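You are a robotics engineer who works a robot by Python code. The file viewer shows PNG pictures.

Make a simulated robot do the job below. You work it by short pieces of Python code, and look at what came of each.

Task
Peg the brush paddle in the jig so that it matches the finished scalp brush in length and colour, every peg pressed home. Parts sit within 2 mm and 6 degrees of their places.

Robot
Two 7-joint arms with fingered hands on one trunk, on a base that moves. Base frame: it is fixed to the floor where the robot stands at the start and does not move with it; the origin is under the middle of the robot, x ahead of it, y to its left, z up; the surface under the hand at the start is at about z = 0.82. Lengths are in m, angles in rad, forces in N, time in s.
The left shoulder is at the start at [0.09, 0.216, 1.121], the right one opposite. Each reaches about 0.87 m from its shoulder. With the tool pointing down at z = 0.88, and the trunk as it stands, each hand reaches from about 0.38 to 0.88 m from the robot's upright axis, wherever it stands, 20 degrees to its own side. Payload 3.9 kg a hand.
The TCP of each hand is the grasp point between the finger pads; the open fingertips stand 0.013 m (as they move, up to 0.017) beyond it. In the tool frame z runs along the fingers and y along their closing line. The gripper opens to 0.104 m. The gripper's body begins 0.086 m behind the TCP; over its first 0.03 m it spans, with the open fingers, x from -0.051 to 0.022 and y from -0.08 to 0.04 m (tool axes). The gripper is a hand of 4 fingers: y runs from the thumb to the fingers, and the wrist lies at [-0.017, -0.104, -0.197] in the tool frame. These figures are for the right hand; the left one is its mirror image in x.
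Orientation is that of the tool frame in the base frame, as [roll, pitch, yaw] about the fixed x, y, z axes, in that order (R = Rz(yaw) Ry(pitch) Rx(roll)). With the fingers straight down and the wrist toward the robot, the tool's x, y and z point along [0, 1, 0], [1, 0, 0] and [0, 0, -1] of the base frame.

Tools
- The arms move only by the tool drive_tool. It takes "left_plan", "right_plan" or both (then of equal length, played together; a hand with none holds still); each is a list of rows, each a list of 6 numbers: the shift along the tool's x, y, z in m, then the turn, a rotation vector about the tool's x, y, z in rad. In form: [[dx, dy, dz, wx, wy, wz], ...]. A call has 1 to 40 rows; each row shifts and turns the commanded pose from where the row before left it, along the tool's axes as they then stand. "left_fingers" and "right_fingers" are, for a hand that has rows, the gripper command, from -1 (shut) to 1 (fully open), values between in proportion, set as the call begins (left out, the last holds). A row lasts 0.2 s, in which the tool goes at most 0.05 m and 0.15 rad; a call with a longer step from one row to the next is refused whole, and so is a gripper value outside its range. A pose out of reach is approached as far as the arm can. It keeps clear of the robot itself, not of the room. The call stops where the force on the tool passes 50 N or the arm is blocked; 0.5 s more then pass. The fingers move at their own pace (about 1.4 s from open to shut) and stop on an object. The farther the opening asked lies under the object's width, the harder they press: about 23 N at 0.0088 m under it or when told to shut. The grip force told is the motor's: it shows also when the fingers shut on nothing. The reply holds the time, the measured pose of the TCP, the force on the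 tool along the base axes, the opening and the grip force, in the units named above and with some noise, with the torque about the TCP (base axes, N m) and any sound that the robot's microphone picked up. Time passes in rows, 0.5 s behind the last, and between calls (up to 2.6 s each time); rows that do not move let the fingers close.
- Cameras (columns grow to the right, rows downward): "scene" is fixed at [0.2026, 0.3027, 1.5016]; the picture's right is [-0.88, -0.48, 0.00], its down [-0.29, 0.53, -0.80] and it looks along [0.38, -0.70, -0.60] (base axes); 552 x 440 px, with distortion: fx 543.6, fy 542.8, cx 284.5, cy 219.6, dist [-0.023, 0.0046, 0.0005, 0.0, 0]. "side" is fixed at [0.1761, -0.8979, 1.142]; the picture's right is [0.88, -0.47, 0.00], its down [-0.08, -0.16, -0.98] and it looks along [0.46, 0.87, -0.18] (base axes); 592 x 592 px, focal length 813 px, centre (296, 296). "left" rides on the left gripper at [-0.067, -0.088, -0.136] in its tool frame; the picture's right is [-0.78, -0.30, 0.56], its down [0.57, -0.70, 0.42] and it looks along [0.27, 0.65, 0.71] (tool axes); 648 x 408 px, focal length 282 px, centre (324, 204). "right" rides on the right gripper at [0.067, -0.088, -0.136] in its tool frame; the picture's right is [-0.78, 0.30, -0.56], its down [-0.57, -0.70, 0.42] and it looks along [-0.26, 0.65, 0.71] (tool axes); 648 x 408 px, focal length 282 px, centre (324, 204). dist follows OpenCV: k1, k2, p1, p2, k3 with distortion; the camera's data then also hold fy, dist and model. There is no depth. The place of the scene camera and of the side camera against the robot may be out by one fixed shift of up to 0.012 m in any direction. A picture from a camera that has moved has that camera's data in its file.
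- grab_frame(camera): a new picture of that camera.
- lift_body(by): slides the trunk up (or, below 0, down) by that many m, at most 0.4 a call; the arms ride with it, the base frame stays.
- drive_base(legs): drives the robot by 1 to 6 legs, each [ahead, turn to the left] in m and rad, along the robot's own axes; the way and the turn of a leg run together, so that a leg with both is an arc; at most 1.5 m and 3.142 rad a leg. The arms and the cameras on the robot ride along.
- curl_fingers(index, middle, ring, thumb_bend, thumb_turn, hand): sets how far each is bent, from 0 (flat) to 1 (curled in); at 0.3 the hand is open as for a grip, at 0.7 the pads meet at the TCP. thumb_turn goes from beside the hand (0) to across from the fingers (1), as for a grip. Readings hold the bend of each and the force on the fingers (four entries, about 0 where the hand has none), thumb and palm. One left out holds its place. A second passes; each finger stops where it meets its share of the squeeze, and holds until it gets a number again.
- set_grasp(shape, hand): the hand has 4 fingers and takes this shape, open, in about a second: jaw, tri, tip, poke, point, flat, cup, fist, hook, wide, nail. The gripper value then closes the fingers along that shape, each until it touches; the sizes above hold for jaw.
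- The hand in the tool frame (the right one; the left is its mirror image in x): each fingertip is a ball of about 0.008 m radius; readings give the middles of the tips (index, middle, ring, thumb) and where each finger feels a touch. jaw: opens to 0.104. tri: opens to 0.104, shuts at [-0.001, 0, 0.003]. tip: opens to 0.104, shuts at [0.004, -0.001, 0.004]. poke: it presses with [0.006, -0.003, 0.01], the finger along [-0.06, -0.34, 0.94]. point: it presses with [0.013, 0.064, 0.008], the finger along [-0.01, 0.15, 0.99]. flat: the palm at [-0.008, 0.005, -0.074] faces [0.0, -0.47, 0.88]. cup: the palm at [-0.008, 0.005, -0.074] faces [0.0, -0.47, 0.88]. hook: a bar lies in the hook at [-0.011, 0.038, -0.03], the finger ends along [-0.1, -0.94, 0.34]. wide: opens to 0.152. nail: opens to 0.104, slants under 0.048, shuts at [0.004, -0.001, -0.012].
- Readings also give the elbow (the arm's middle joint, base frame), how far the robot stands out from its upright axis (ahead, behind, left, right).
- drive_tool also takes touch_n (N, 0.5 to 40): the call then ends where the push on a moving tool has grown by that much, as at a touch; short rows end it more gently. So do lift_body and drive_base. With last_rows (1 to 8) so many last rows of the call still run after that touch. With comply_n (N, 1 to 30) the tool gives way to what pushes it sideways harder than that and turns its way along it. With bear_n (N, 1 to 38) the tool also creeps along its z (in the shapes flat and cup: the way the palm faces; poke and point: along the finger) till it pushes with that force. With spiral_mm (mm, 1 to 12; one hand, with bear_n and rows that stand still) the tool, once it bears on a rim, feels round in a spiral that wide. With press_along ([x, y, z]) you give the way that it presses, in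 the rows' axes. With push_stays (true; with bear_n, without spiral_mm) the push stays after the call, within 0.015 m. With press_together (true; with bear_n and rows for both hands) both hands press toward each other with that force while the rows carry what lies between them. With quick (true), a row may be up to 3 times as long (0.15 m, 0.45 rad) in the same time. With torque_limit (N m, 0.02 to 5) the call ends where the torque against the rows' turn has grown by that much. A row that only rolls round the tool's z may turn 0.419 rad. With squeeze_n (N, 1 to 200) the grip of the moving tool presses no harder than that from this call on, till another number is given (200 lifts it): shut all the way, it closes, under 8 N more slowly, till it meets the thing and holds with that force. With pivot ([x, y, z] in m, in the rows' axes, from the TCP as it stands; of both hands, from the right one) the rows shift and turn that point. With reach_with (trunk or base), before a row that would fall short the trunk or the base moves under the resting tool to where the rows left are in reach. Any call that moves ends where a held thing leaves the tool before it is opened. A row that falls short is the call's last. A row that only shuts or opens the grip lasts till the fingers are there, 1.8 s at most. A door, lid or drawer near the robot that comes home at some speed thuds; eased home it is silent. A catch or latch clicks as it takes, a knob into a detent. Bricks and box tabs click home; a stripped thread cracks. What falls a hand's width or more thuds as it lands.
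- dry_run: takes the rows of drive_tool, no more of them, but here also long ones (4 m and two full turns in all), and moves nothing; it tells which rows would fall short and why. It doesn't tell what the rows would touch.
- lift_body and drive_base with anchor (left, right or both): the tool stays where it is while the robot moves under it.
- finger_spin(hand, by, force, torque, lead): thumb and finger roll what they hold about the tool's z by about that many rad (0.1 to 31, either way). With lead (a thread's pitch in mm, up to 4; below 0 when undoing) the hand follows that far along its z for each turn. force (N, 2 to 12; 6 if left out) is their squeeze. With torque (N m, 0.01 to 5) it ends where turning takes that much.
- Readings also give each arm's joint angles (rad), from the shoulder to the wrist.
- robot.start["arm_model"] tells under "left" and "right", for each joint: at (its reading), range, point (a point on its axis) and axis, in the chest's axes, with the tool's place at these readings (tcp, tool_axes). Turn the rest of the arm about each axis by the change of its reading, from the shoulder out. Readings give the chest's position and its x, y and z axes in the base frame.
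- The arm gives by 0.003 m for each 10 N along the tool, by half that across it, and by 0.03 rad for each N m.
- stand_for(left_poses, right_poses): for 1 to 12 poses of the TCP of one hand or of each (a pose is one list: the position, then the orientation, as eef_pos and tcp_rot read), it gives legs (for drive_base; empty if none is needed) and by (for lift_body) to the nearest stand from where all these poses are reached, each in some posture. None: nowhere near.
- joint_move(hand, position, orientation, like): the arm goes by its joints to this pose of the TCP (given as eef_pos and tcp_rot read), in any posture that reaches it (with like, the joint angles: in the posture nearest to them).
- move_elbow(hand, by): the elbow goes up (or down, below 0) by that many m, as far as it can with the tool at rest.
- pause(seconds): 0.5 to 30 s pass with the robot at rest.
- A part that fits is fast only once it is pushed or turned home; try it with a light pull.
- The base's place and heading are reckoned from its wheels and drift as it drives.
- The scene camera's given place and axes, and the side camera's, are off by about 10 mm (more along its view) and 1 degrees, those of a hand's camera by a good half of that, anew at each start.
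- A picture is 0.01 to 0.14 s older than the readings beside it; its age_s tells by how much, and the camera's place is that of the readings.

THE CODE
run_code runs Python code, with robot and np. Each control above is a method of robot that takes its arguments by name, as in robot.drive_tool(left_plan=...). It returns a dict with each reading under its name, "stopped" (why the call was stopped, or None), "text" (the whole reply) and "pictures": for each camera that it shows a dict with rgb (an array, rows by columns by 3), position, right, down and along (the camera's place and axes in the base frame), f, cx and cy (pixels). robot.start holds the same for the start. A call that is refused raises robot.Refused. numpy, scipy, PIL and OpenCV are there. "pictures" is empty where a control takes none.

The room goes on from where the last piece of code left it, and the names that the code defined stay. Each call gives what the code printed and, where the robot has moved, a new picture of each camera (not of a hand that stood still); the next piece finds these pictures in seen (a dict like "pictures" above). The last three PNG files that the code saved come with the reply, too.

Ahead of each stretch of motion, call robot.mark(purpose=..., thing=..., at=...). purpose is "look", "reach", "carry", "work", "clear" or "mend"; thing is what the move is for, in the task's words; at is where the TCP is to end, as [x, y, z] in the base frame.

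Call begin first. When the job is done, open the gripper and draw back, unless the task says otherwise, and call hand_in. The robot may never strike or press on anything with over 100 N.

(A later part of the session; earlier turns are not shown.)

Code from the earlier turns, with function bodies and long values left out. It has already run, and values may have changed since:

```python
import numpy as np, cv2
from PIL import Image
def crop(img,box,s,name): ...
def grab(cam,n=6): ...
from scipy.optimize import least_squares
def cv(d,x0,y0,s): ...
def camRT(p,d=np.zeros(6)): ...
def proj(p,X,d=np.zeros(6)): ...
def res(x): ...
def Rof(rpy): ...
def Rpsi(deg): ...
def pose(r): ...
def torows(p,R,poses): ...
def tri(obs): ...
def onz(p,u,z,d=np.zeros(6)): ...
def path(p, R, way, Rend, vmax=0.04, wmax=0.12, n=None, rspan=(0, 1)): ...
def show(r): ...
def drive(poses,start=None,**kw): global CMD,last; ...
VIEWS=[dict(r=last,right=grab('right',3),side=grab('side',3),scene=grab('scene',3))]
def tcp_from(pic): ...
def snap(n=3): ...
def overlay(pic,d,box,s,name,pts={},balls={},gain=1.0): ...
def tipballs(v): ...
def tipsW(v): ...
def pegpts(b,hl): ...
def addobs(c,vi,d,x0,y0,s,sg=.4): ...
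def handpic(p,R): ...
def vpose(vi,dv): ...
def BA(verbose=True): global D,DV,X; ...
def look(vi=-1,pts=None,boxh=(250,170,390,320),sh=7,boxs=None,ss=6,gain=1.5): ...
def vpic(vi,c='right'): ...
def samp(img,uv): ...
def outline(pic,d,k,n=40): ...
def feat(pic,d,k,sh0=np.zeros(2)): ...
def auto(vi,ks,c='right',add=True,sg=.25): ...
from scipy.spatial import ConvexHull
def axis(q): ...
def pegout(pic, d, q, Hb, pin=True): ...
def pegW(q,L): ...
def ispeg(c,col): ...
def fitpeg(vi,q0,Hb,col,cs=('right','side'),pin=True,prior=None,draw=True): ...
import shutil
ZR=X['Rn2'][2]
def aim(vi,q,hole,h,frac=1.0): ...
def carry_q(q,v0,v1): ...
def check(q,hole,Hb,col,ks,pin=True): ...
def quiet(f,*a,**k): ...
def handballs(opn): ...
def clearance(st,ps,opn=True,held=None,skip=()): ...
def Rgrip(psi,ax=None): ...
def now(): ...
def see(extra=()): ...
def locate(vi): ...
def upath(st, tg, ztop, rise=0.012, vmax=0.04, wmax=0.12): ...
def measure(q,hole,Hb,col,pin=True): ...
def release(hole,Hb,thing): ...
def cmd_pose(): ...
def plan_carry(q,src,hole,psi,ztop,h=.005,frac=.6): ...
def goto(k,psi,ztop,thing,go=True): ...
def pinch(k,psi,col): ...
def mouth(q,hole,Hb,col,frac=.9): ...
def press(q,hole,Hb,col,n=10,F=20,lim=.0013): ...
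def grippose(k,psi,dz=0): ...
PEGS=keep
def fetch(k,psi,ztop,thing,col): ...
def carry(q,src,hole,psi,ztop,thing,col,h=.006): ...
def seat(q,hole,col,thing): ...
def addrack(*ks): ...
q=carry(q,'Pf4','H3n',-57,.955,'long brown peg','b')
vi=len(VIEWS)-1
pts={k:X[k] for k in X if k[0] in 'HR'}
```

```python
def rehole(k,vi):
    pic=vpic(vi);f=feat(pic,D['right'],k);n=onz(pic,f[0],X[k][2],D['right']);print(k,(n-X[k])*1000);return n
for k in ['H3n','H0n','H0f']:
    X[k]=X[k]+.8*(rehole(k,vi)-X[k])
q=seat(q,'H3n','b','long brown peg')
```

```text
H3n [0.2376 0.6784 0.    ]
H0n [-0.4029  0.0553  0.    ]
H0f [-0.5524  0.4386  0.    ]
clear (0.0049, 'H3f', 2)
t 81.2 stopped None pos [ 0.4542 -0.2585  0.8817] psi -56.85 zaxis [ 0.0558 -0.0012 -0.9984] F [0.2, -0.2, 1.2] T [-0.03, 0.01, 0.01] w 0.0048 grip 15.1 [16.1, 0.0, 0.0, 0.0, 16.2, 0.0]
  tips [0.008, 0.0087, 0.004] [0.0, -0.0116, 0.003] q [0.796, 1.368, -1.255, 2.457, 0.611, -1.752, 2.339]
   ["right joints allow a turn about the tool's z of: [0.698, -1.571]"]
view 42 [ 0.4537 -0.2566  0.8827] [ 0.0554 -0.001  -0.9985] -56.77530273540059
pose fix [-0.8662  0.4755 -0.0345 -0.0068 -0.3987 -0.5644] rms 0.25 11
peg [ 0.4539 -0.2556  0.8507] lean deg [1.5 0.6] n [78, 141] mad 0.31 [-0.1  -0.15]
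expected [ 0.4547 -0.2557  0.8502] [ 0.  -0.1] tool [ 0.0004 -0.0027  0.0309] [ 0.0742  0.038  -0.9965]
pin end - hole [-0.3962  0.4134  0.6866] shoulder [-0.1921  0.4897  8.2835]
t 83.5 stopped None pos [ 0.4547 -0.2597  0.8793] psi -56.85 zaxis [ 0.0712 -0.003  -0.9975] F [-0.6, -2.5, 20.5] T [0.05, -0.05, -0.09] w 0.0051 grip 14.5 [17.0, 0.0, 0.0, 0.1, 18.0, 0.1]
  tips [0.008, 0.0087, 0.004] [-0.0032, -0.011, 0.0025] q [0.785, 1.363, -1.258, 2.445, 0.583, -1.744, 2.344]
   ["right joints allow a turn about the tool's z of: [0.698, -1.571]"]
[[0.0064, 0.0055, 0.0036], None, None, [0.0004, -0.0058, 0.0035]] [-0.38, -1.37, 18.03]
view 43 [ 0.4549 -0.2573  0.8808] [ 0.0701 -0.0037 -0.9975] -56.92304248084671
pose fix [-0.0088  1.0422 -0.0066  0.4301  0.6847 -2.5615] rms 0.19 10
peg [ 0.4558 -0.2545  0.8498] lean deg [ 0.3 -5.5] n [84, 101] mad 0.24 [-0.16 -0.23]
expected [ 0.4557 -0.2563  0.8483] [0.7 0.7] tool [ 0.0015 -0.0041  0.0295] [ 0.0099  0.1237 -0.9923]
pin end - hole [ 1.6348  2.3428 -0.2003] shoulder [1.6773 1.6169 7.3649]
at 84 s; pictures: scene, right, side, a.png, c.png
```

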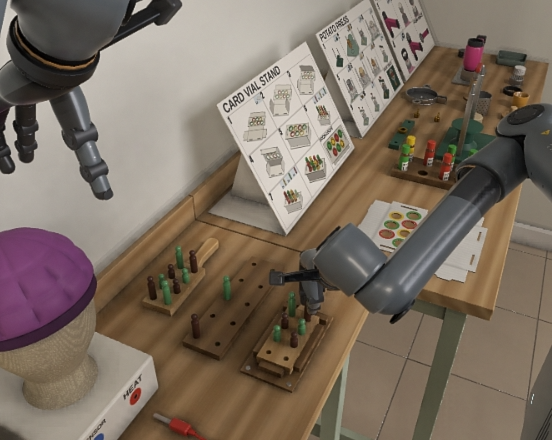

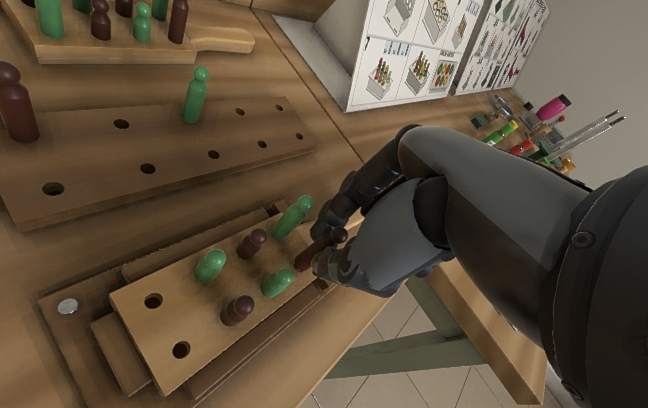

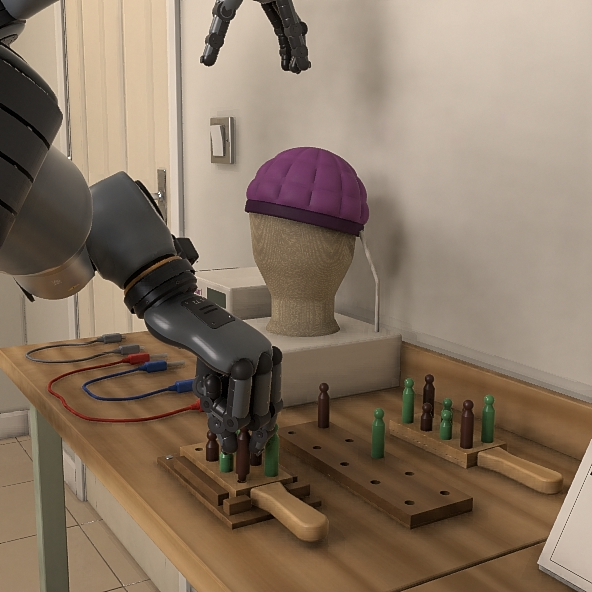

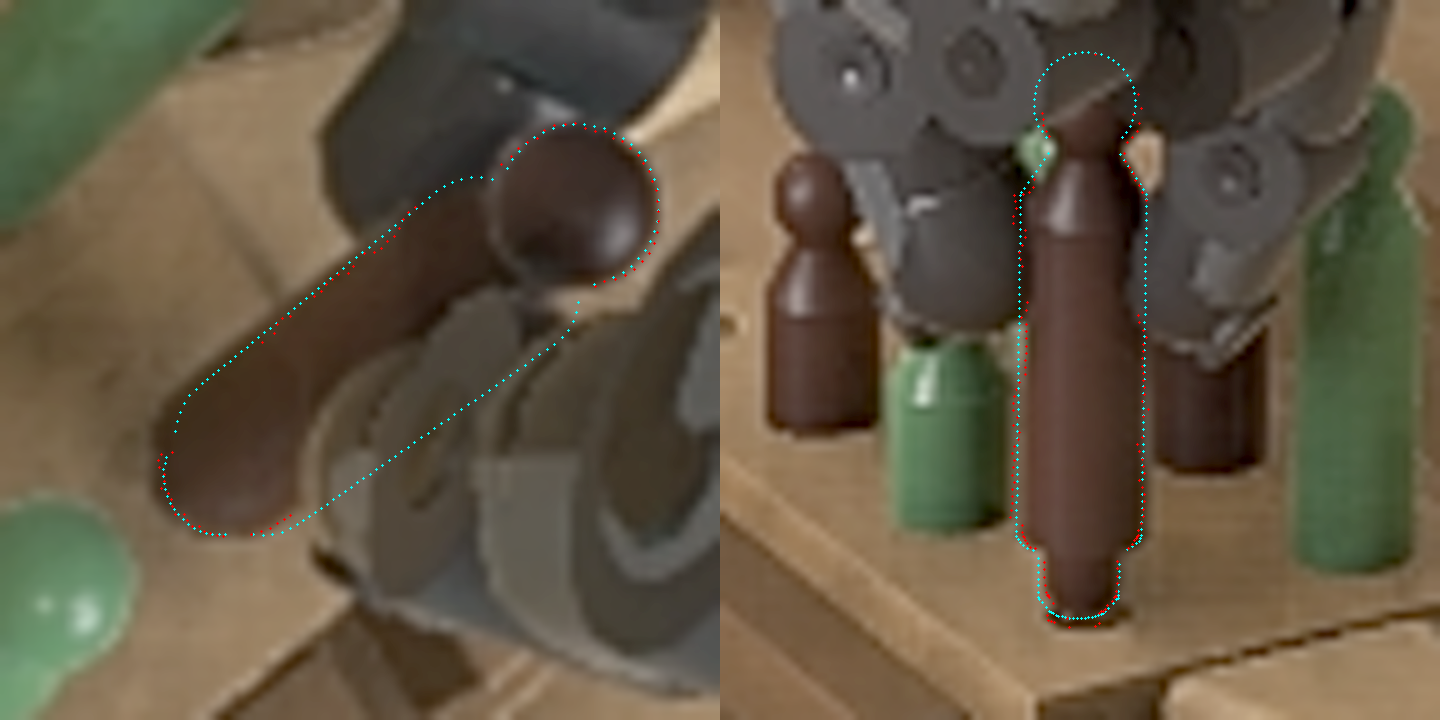

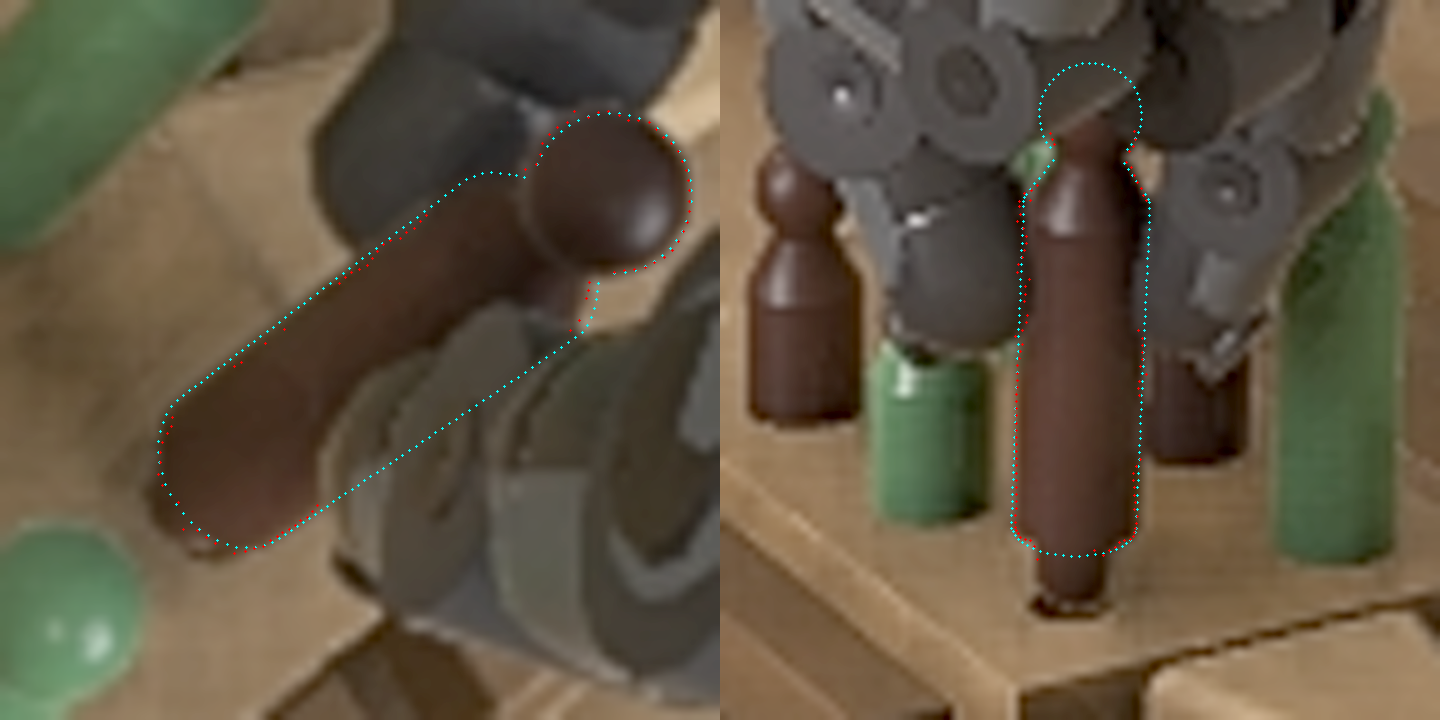

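```python
robot.mark(purpose="mend",thing="long brown peg",at=(now()[0]+[-.001,0,.003]).tolist())
st=cmd_pose()
s0,tg=aim(len(VIEWS)-1,q,'H3n',.003,.5)
print(tg[0]-s0[0])
drive([(s0[0]+[0,0,.002],st[1]),tg],start=st)
q=measure(q,'H3n',.035,'b')
vi=len(VIEWS)-1
def zoom(vi,c,cc,h,sc,name,lo=20,hi=170):
    o=np.array(cc).astype(int)-h;im=VIEWS[vi][c]['rgb'][o[1]:o[1]+2*h,o[0]:o[0]+2*h].astype(float)
    im=np.clip((cv2.resize(im,None,fx=sc,fy=sc,interpolation=cv2.INTER_CUBIC)-lo)/(hi-lo),0,1)**.7*255
    Image.fromarray(im.astype(np.uint8)).save(name);print(name,'origin',o,'scale',sc)
zoom(vi,'right',proj(vpic(vi),q[:3]+[0,0,.012],D['right'])[0],36,14,'a.png',10,130)
```

```text
cmd [ 0.4536 -0.2591  0.869 ] true-cmd mm [ 1.1343  0.3973 10.3001] mrad [  1.4012 -15.0665   2.5089] fit 0.39325702420543096
[-0.0017 -0.0006  0.0034]
t 84.5 stopped None pos [ 0.4548 -0.2589  0.8827] psi -56.92 zaxis [ 0.0713 -0.0507 -0.9962] F [0.7, 0.3, -0.6] T [-0.01, 0.04, 0.03] w 0.0044 grip 15.2 [14.6, 0.2, 0.0, 0.0, 14.6, 0.0]
  tips [0.0071, 0.0091, 0.0037] [-0.0034, -0.0108, 0.0018] q [0.799, 1.335, -1.272, 2.452, 0.565, -1.815, 2.342]
   ["right joints allow a turn about the tool's z of: [0.524, -1.571]"]
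view 44 [ 0.4533 -0.2572  0.8828] [ 0.0708 -0.0516 -0.9962] -56.88002029549809
pose fix [-1.558   0.4025  0.5518 -0.1949 -0.341  -0.3095] rms 0.19 11
peg [ 0.4532 -0.258   0.8522] lean deg [1.5 1.3] n [84, 159] mad 0.29 [-0.19 -0.25]
expected [ 0.4544 -0.2558  0.8536] [ 0.3 -2.7] tool [-0.0008 -0.003   0.0309] [ 0.0673  0.0768 -0.9948]
pin end - hole [-1.1452 -2.0795  2.141 ] shoulder [-0.9415 -1.9022  9.7362]
a.png origin [276 221] scale 14
at 85 s; pictures: scene, right, side, c.png, a.png
```

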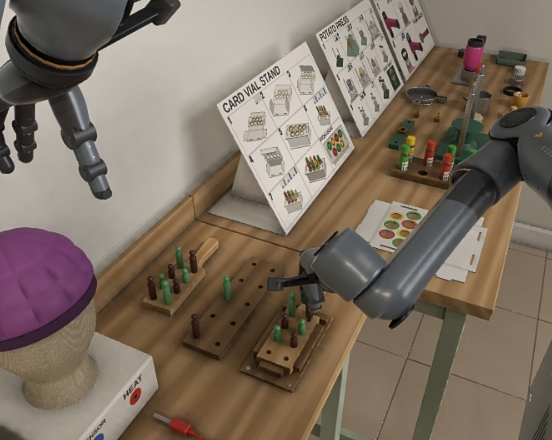

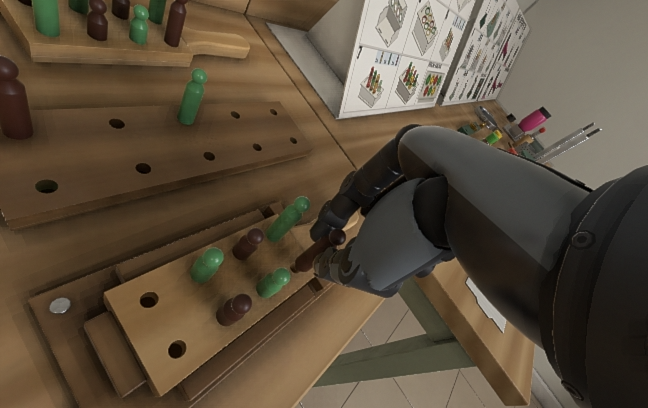

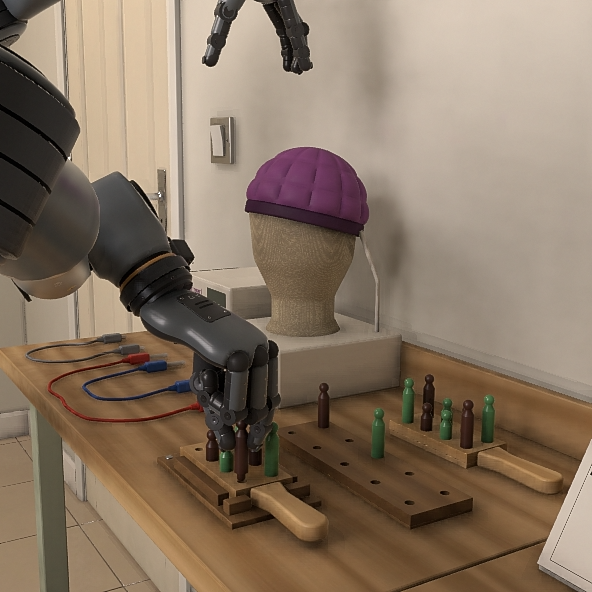

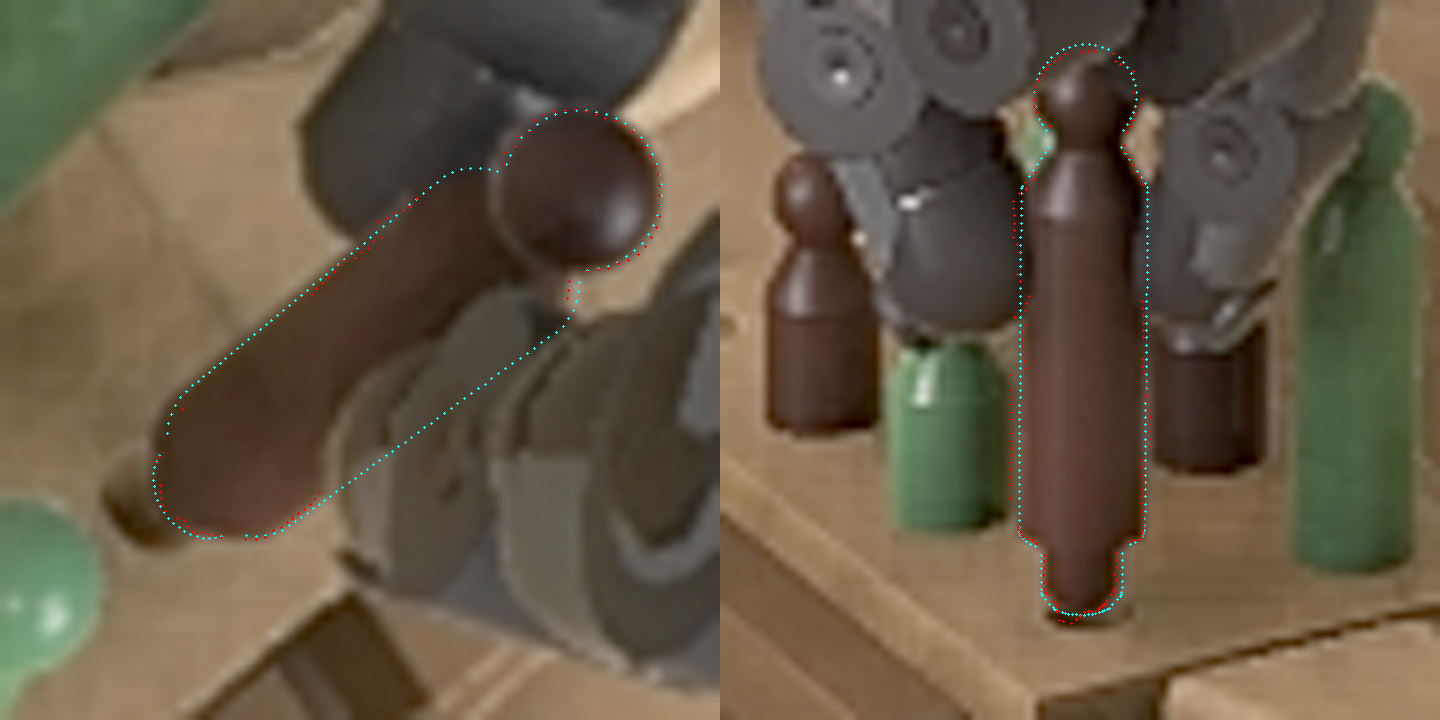

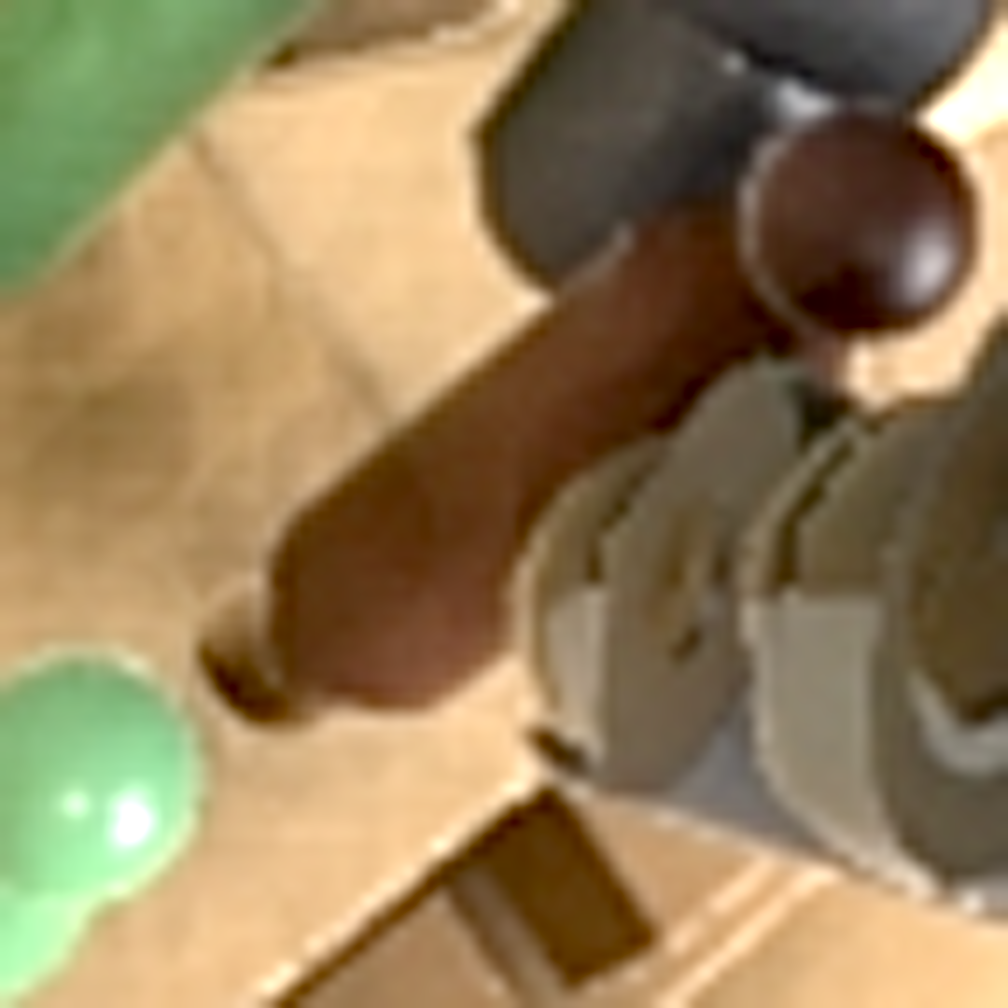

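```python
im=VIEWS[44]['right']['rgb']
print(im[262,292:303].tolist());print(im[250:262,301].tolist());print(im[264:275,304].tolist())
SH=dict(RB=.0062,RP=.0036,RE=.0025,CH=.0015,LP=.0076,RH=.005,HH=.0095)
def model_parts(Hb,pin,S,u,v_):
    th=np.linspace(0,2*np.pi,48,endpoint=False);ring=lambda r,h:np.c_[r*np.cos(th),r*np.sin(th),np.full(48,h)]
    parts=[np.array([0,0,Hb+S['HH']])+S['RH']*(np.outer(np.cos(th),u)+np.outer(np.sin(th),v_)),np.r_[ring(S['RB'],0),ring(S['RB'],Hb),ring(.003,Hb+.005)]]
    if pin:parts.append(np.r_[ring(S['RP'],0),ring(S['RP'],-S['LP']+S['CH']),ring(S['RE'],-S['LP'])])
    return parts
def pegout(pic,d,q,Hb,pin=True,ret=False):
    a=axis(q);e1=np.cross([0,1.,0],a);e1/=np.linalg.norm(e1);e2=np.cross(a,e1);B=np.array([e1,e2,a])
    t=camRT(pic,d)[1];bc=np.array([0,0,Hb+.0095]);w=B@(q[:3]+bc@B-t);w/=np.linalg.norm(w);u=np.cross(w,[0,0,1.]);u/=np.linalg.norm(u);v_=np.cross(w,u)
    parts=model_parts(Hb,pin,SH,u,v_);off=np.cumsum([0]+[len(p) for p in parts]);allP=np.concatenate(parts)
    hulls=[];I=[];NN=[];ID=[]
    for j,P in enumerate(parts):
        U=proj(pic,q[:3]+P@B,d);h=ConvexHull(U);hulls.append(h.equations);vs=h.vertices
        for i0,i1 in zip(vs,np.roll(vs,-1)):
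            e=U[i1]-U[i0];l=np.linalg.norm(e);n=max(1,int(round(l/.8)))
            for s in (np.arange(n)+.5)/n:I.append((off[j]+i0,off[j]+i1,s));NN.append(np.array([e[1],-e[0]])/l);ID.append(j)
    I=np.array(I);NN=np.array(NN);ID=np.array(ID)
    mk=lambda A,I:A[I[:,0].astype(int)]*(1-I[:,2:])+A[I[:,1].astype(int)]*I[:,2:]
    L=mk(allP,I);U=proj(pic,q[:3]+L@B,d);keep=np.ones(len(L),bool)
    for j,E in enumerate(hulls):keep&=(ID==j)|((U@E[:,:2].T+E[:,2]).max(1)>.4)
    if ret:return L[keep],NN[keep],ID[keep],(lambda S,ok:mk(np.concatenate(model_parts(Hb,pin,S,u,v_)),I[keep][ok]))
    return L[keep],NN[keep],ID[keep]
def edges(pic,c,q,Hb,col,pin,rg):
    rgb=pic['rgb'].astype(float);L,N,ID,fn=pegout(pic,D[c],q,Hb,pin,True);U=proj(pic,pegW(q,L),D[c]);ts=np.arange(-rg,rg+.01,.1)
    P=U[None]+ts[:,None,None]*N[None];a=samp(rgb,P-1.6*N);b=samp(rgb,P+1.6*N);df=samp(rgb,P+.6*N)-samp(rgb,P-.6*N)
    sat=lambda x:(x[...,0]-x[...,2])/(x[...,0]+x[...,2]+1)
    wood=(sat(b)>.15)&(b[...,0]>b[...,1]+8)&(b[...,1]>b[...,2]+12)
    if col=='g':G=np.maximum(df[...,0]-df[...,1]*.5,0)*ispeg(a,'g')*(wood|(ID==0)&~ispeg(b,'g'))
    else:
        ins=(a[...,0]>a[...,1]+8)&(a[...,1]<a[...,2]+20)&(a[...,1]<.8*b[...,1])
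        G=np.maximum(df[...,1],0)*ins*(wood|(ID==0))
    w=G.max(0);W=np.maximum(G-.6*w,0)+1e-9;t=(W*ts[:,None]).sum(0)/W.sum(0);ok=(w>5)&(np.abs(t)<rg-.2)
    return L[ok],N[ok],(U+t[:,None]*N)[ok],(lambda S:fn(S,ok))
def fitpeg(vi,q0,Hb,col,cs=('right','side'),pin=True,draw=True,full=False):
    q=np.array(q0,float)
    for rg in [3.5,3,2.5,2,1.6,1.6,1.6]:
        M=[(c,vpic(vi,c))+edges(vpic(vi,c),c,q,Hb,col,pin,rg) for c in cs]
        def f(x):
            r=[((proj(pic,pegW(x,L),D[c])-E)*N).sum(1)+x[5+i] for i,(c,pic,L,N,E,_) in enumerate(M)]
            return np.concatenate(r+[x[5:]*3,(x[:5]-q0)/[.01,.01,.01,.3,.3]*.3])
        s=least_squares(f,np.r_[q,np.zeros(len(cs))],loss='soft_l1' if rg>2 else 'cauchy',f_scale=.4,x_scale=[1e-3]*3+[.05]*2+[1]*len(cs));q=s.x[:5]
    print('peg',q[:3],'lean deg',np.degrees(q[3:]).round(1),'n',[len(m[2]) for m in M],'mad %.2f'%np.median(np.abs(s.fun)),s.x[5:].round(2))
    if draw:
        ims=[]
        for c,pic,L,N,E,_ in M:
            cc=proj(pic,pegW(q,np.array([[0,0,Hb/2]])),D[c])[0].astype(int);h=36 if c=='right' else 40;sc=10 if c=='right' else 9
            o=cc-h;im=cv2.resize(pic['rgb'][o[1]:o[1]+2*h,o[0]:o[0]+2*h],None,fx=sc,fy=sc,interpolation=cv2.INTER_CUBIC);im=np.ascontiguousarray((255*(im/255.)**(1/1.5)).astype(np.uint8))
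            for u in (proj(pic,pegW(q,pegout(pic,D[c],q,Hb,pin)[0]),D[c])-o)*sc:cv2.circle(im,(int(u[0]),int(u[1])),1,(0,255,255),-1)
            for u in (E-o)*sc:cv2.circle(im,(int(u[0]),int(u[1])),1,(255,0,0),-1)
            ims.append(im)
        Image.fromarray(np.concatenate(ims,1)).save('c.png')
    return (q,M) if full else q
sets=[(41,np.array([.4532,-.2575,.8569,0,0]),.035,'b'),(44,q,.035,'b'),(34,np.array([.4849,-.2543,.856,0,0]),.035,'g'),(20,np.array([.4808,-.2249,.8579,.03,0]),.015,'b'),(13,np.array([.4506,-.1959,.8558,.03,0]),.015,'b')]
ks=list(SH)
for it in range(2):
    F=[fitpeg(v_,q_,h_,c_,draw=False,full=True) for v_,q_,h_,c_ in sets]
    def f(x):
        S_=dict(zip(ks,x[:7]));r=[]
        for i,(q_,M) in enumerate(F):
            for c,pic,L,N,E,fn in M:r.append(((proj(pic,pegW(x[7+5*i:12+5*i],fn(S_)),D[c])-E)*N).sum(1))
        return np.concatenate(r+[(x[:7]-np.array([SH[k] for k in ks]))/.001*.5])
    s=least_squares(f,np.r_[[SH[k] for k in ks],np.concatenate([a for a,b in F])],loss='cauchy',f_scale=.4,x_scale=1e-3);SH=dict(zip(ks,s.x[:7]));print({k:round(v*1000,2) for k,v in SH.items()})
LP=SH['LP']
q42=fitpeg(42,[.4539,-.2556,.8507,0,0],.035,'b');print('first try',(pegW(q42,np.array([[0,0,-LP]]))[0]-X['H3n'])*1000);shutil.copy('c.png','a.png')
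q=fitpeg(44,q,.035,'b');print('now',(pegW(q,np.array([[0,0,-LP]]))[0]-X['H3n'])*1000)
```

```text
[[91, 71, 49], [93, 74, 53], [92, 74, 56], [46, 30, 15], [33, 18, 6], [37, 23, 12], [38, 23, 12], [38, 23, 13], [38, 23, 13], [40, 24, 14], [41, 24, 14]]
[[90, 70, 47], [95, 74, 51], [95, 76, 53], [83, 65, 45], [54, 38, 21], [40, 25, 10], [37, 22, 11], [37, 23, 12], [37, 22, 11], [38, 21, 11], [39, 23, 13], [39, 23, 13]]
[[45, 27, 17], [47, 28, 17], [51, 31, 21], [52, 32, 22], [52, 32, 22], [55, 33, 23], [55, 32, 21], [66, 44, 27], [113, 90, 67], [119, 95, 68], [117, 92, 64]]
peg [ 0.4537 -0.2567  0.8565] lean deg [0.1 0.4] n [110, 123] mad 0.16 [ 0.09 -0.08]
peg [ 0.4534 -0.2573  0.8518] lean deg [ 1.2 -0.1] n [112, 84] mad 0.14 [ 0.04 -0.04]
peg [ 0.485  -0.2546  0.8556] lean deg [-1.3 -0.1] n [92, 127] mad 0.14 [ 0.04 -0.18]
peg [ 0.4809 -0.2245  0.8578] lean deg [ 1.9 -0.9] n [59, 102] mad 0.13 [-0.1   0.09]
peg [ 0.4508 -0.1955  0.8554] lean deg [ 1.9 -3. ] n [68, 88] mad 0.17 [-0.03  0.02]
{'RB': np.float64(6.11), 'RP': np.float64(3.62), 'RE': np.float64(2.52), 'CH': np.float64(1.99), 'LP': np.float64(7.69), 'RH': np.float64(5.1), 'HH': np.float64(9.46)}
peg [ 0.4538 -0.2566  0.8565] lean deg [0.2 0.4] n [111, 122] mad 0.16 [ 0.11 -0.03]
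peg [ 0.4534 -0.2573  0.8518] lean deg [1.3 0.2] n [113, 85] mad 0.12 [ 0.13 -0.02]
peg [ 0.4851 -0.2545  0.8557] lean deg [-1.3 -0. ] n [93, 128] mad 0.14 [ 0.05 -0.11]
peg [ 0.481  -0.2244  0.8577] lean deg [ 1.7 -1.2] n [57, 100] mad 0.12 [-0.15  0.05]
peg [ 0.4509 -0.1953  0.8554] lean deg [ 1.7 -3.6] n [66, 90] mad 0.17 [-0.13  0.05]
{'RB': np.float64(6.12), 'RP': np.float64(3.62), 'RE': np.float64(2.21), 'CH': np.float64(1.83), 'LP': np.float64(7.85), 'RH': np.float64(5.1), 'HH': np.float64(9.46)}
peg [ 0.4548 -0.2554  0.849 ] lean deg [ 0.6 -1.3] n [109, 117] mad 0.22 [ 0.24 -0.11]
first try [ 0.5665  0.9233 -1.265 ]
peg [ 0.4535 -0.2573  0.8518] lean deg [1.3 0.2] n [113, 84] mad 0.13 [ 0.12 -0.03]
now [-0.8415 -1.2101  1.5047]
at 85 s; pictures: a.png, c.png
```

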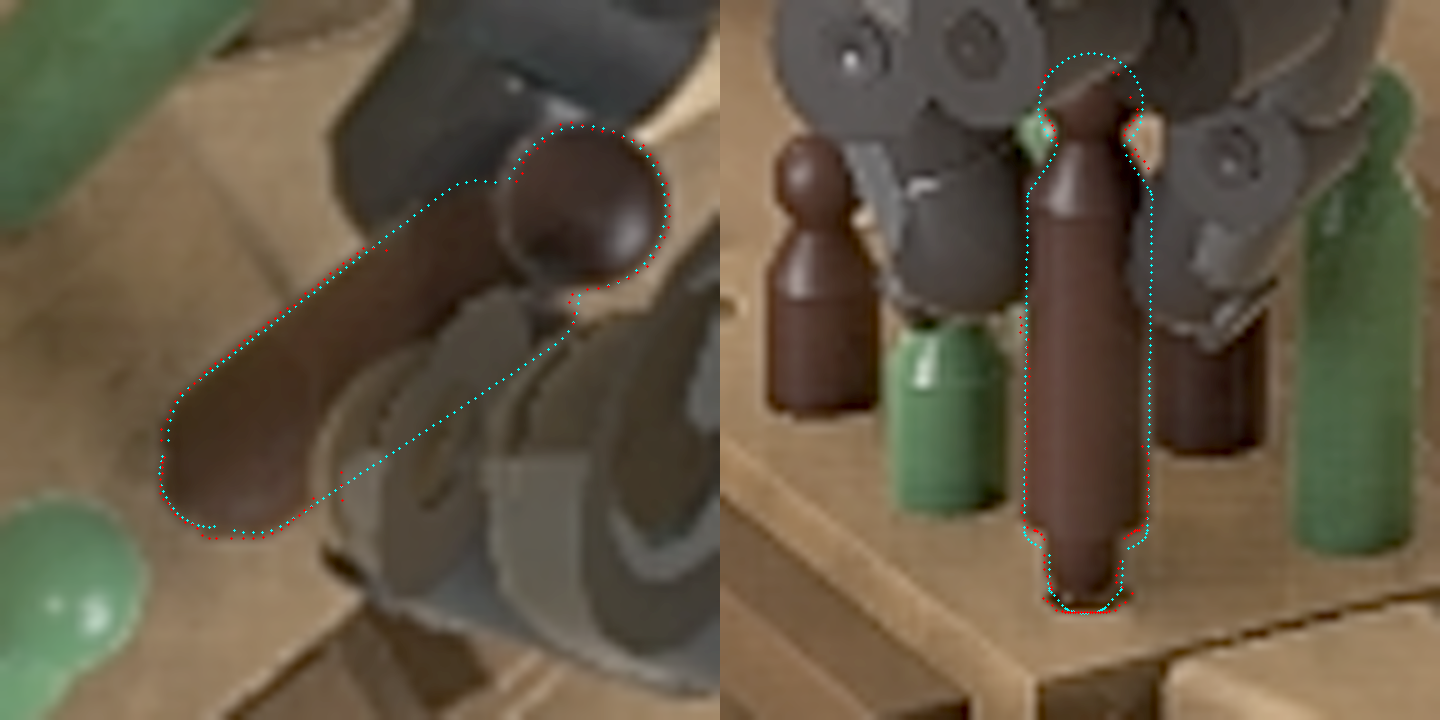

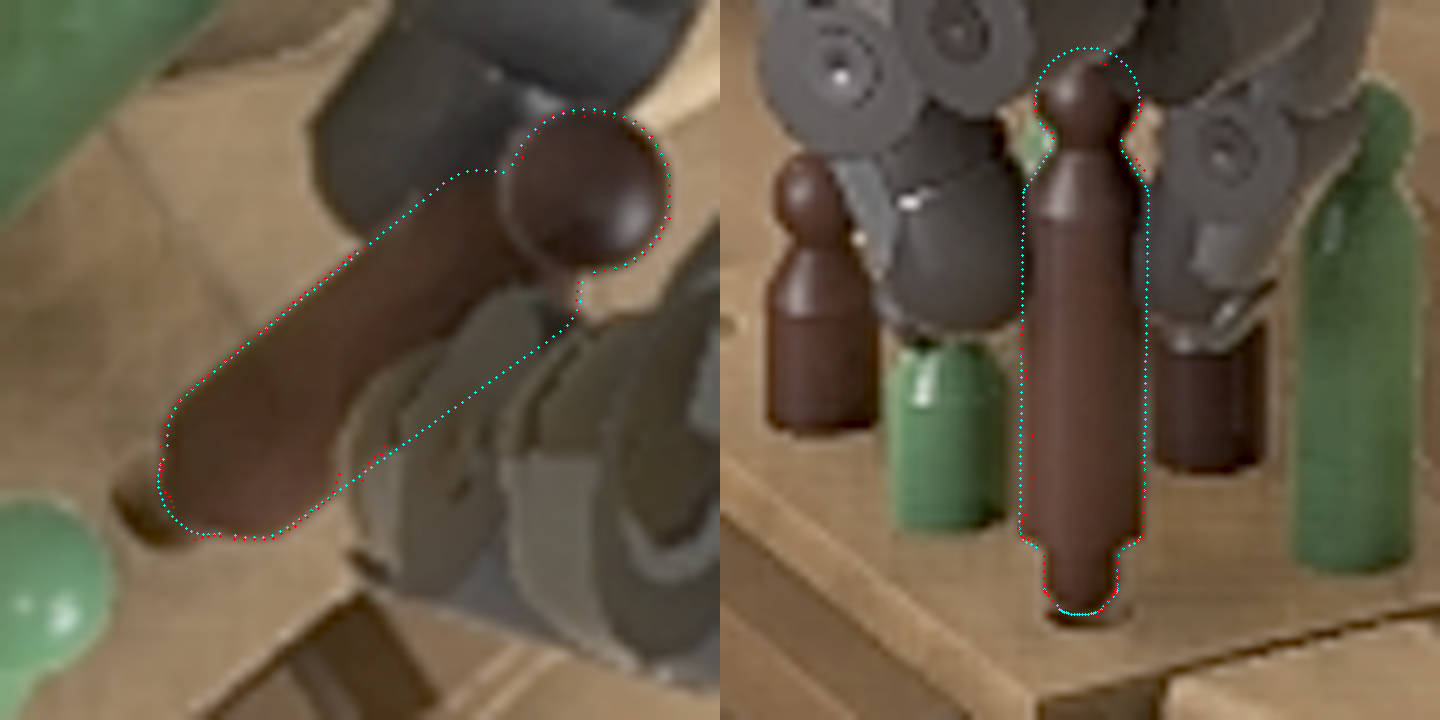

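```python
_edges=edges;HOLE=None
def edges(pic,c,q,Hb,col,pin,rg):
    L,N,E,fn=_edges(pic,c,q,Hb,col,pin,rg)
    if HOLE is None:return L,N,E,fn
    th=np.linspace(0,2*np.pi,32,endpoint=False);U=proj(pic,X[HOLE]+.0043*np.c_[np.cos(th),np.sin(th),0*th],D[c]);Eq=ConvexHull(U).equations
    ok=(E@Eq[:,:2].T+Eq[:,2]).max(1)>1.2
    return L[ok],N[ok],E[ok],None
HOLE='H3n'
q42=fitpeg(42,[.4545,-.2550,.8505,0,0],.035,'b',draw=False);print('first try',(pegW(q42,np.array([[0,0,-LP]]))[0]-X['H3n'])*1000)
q=fitpeg(44,q,.035,'b',draw=False);print('now',(pegW(q,np.array([[0,0,-LP]]))[0]-X['H3n'])*1000)
st,tg=aim(44,q,'H3n',-.0003,.5);tg=(tg[0]+[-.0002,-.0002,0],tg[1]);print((tg[0]-st[0])*1000)
drive([(np.r_[tg[0][:2],st[0][2]-.0005],tg[1]),tg],start=st,touch_n=4)
q=measure(q,'H3n',.035,'b')
```

```text
peg [ 0.4549 -0.2548  0.8498] lean deg [ 0.3 -1.5] n [87, 83] mad 0.17 [ 0.03 -0.2 ]
first try [ 0.7869  1.5674 -0.4339]
peg [ 0.4535 -0.2571  0.8517] lean deg [ 1.2 -0.2] n [97, 73] mad 0.14 [ 0.07 -0.04]
now [-0.7649 -0.9296  1.469 ]
[ 0.1572  0.8087 -1.78  ]
t 85.3 stopped None pos [ 0.4534 -0.2569  0.8816] psi -57.03 zaxis [ 0.0831 -0.0561 -0.995 ] F [-1.3, -0.4, 0.1] T [0.05, 0.0, 0.05] w 0.0044 grip 14.7 [14.6, 0.1, 0.0, 0.0, 14.8, 0.1]
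  tips [0.0071, 0.0091, 0.0037] [-0.0034, -0.0108, 0.0018] q [0.796, 1.326, -1.281, 2.449, 0.546, -1.819, 2.349]
   ["right joints allow a turn about the tool's z of: [0.524, -1.571]"]
view 45 [ 0.4533 -0.2553  0.8818] [ 0.0818 -0.0556 -0.9951] -56.88126924288401
pose fix [ 0.4839 -0.8554  0.2482  2.3017  1.0431  0.1681] rms 0.20 10
peg [ 0.4546 -0.2563  0.8504] lean deg [ 0.4 -0.1] n [94, 87] mad 0.15 [ 0.07 -0.03]
expected [ 0.4545 -0.2564  0.8503] [ 0.6 -0.1] tool [ 0.0001 -0.0036  0.0312] [ 0.0433  0.0955 -0.9945]
pin end - hole [ 0.4427 -0.1913  0.156 ] shoulder [ 0.4927 -0.2111  8.0076]
at 85 s; pictures: scene, side, c.png
```

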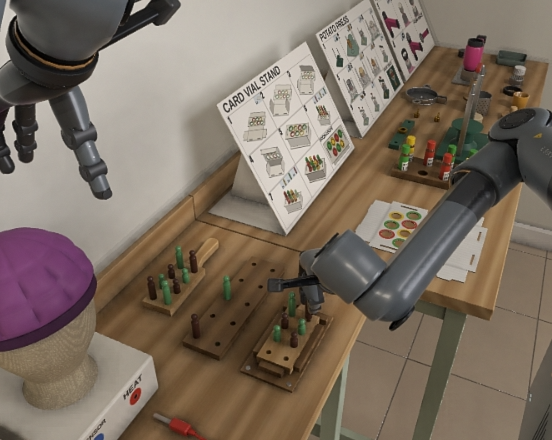

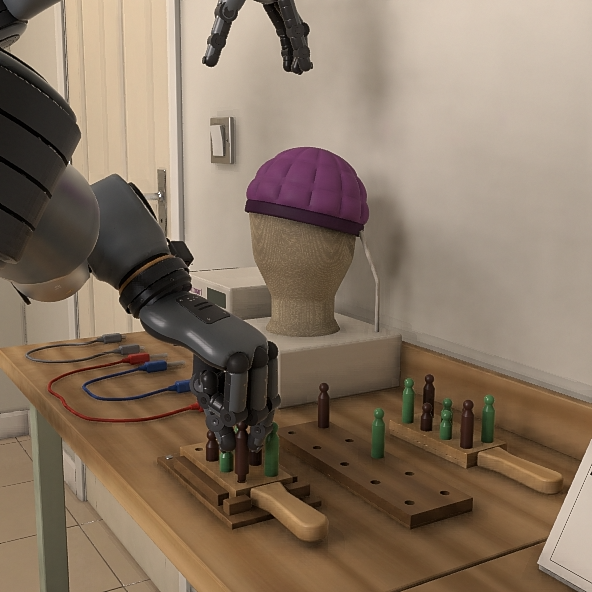

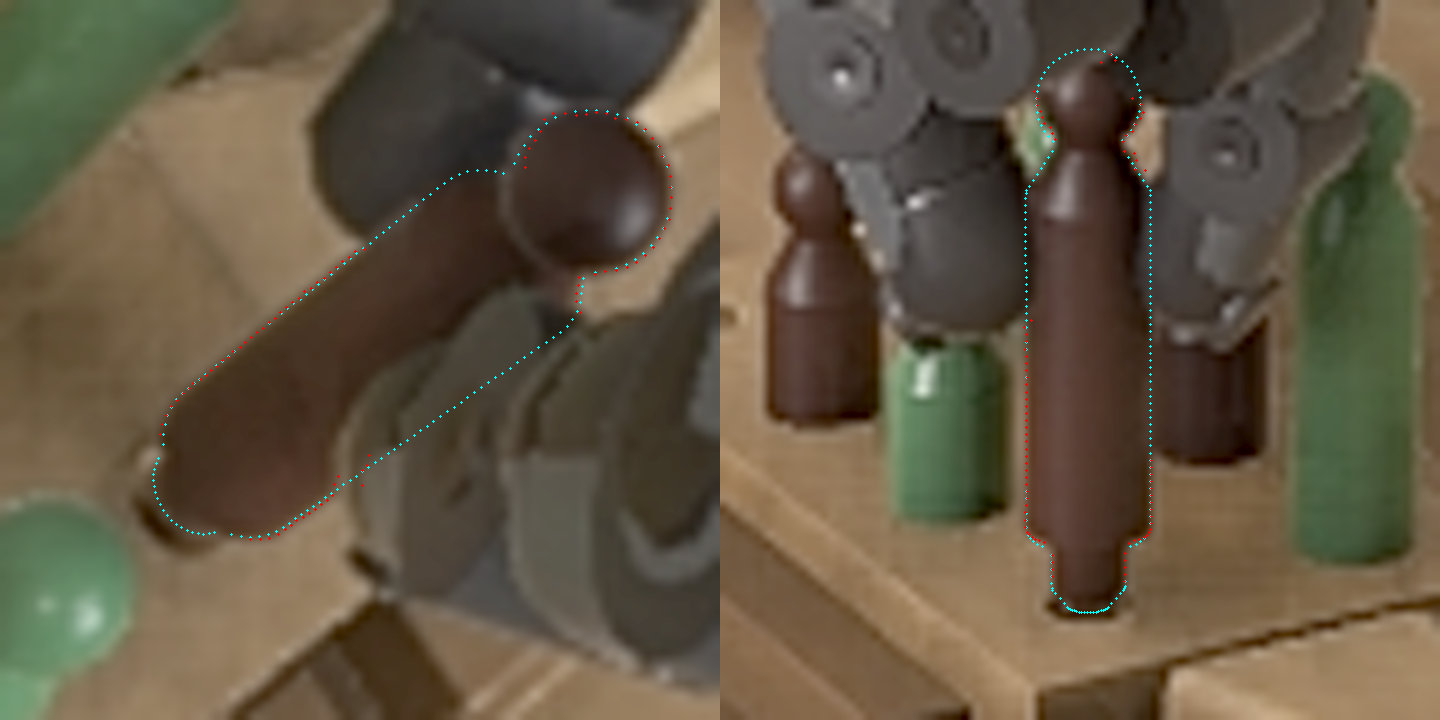

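```python
robot.mark(purpose="work",thing="long brown peg",at=(now()[0]-[0,0,.009]).tolist())
HOLE=None
q=press(q,'H3n',.035,'b')
```

```text
t 87.6 stopped None pos [ 0.455  -0.2569  0.8714] psi -57.01 zaxis [ 0.0975 -0.0561 -0.9937] F [-1.4, 0.6, 19.3] T [0.03, -0.05, -0.03] w 0.0045 grip 15.2 [16.6, 0.0, 0.0, 0.1, 18.5, 0.0]
  tips [0.0071, 0.0091, 0.0037] [-0.0062, -0.0103, 0.0011] q [0.775, 1.306, -1.3, 2.424, 0.497, -1.806, 2.361]
   ["right joints allow a turn about the tool's z of: [0.524, -1.571]", 'heard: snap']
[[0.0049, 0.0046, 0.0041], None, None, [-0.0028, -0.0065, 0.0026]] [-0.95, -0.17, 14.84]
view 46 [ 0.4529 -0.2552  0.8718] [ 0.0971 -0.0555 -0.9937] -57.07022948402664
pose fix [-0.6     0.3258 -0.0356  0.2657  1.0252 -2.2876] rms 0.19 9
peg [ 0.4546 -0.2561  0.8421] lean deg [1.1 0.5] n [92, 85] mad 0.11 [-0.05  0.07]
expected [ 0.4556 -0.2552  0.84  ] [-0.5 -0. ] tool [-0.001  -0.0032  0.0291] [ 0.0718  0.1029 -0.9921]
pin end - hole [ 0.3523 -0.0288 -8.1591] shoulder [ 0.5096  0.0407 -0.3092]
at 88 s; pictures: scene, right, side, c.png
```

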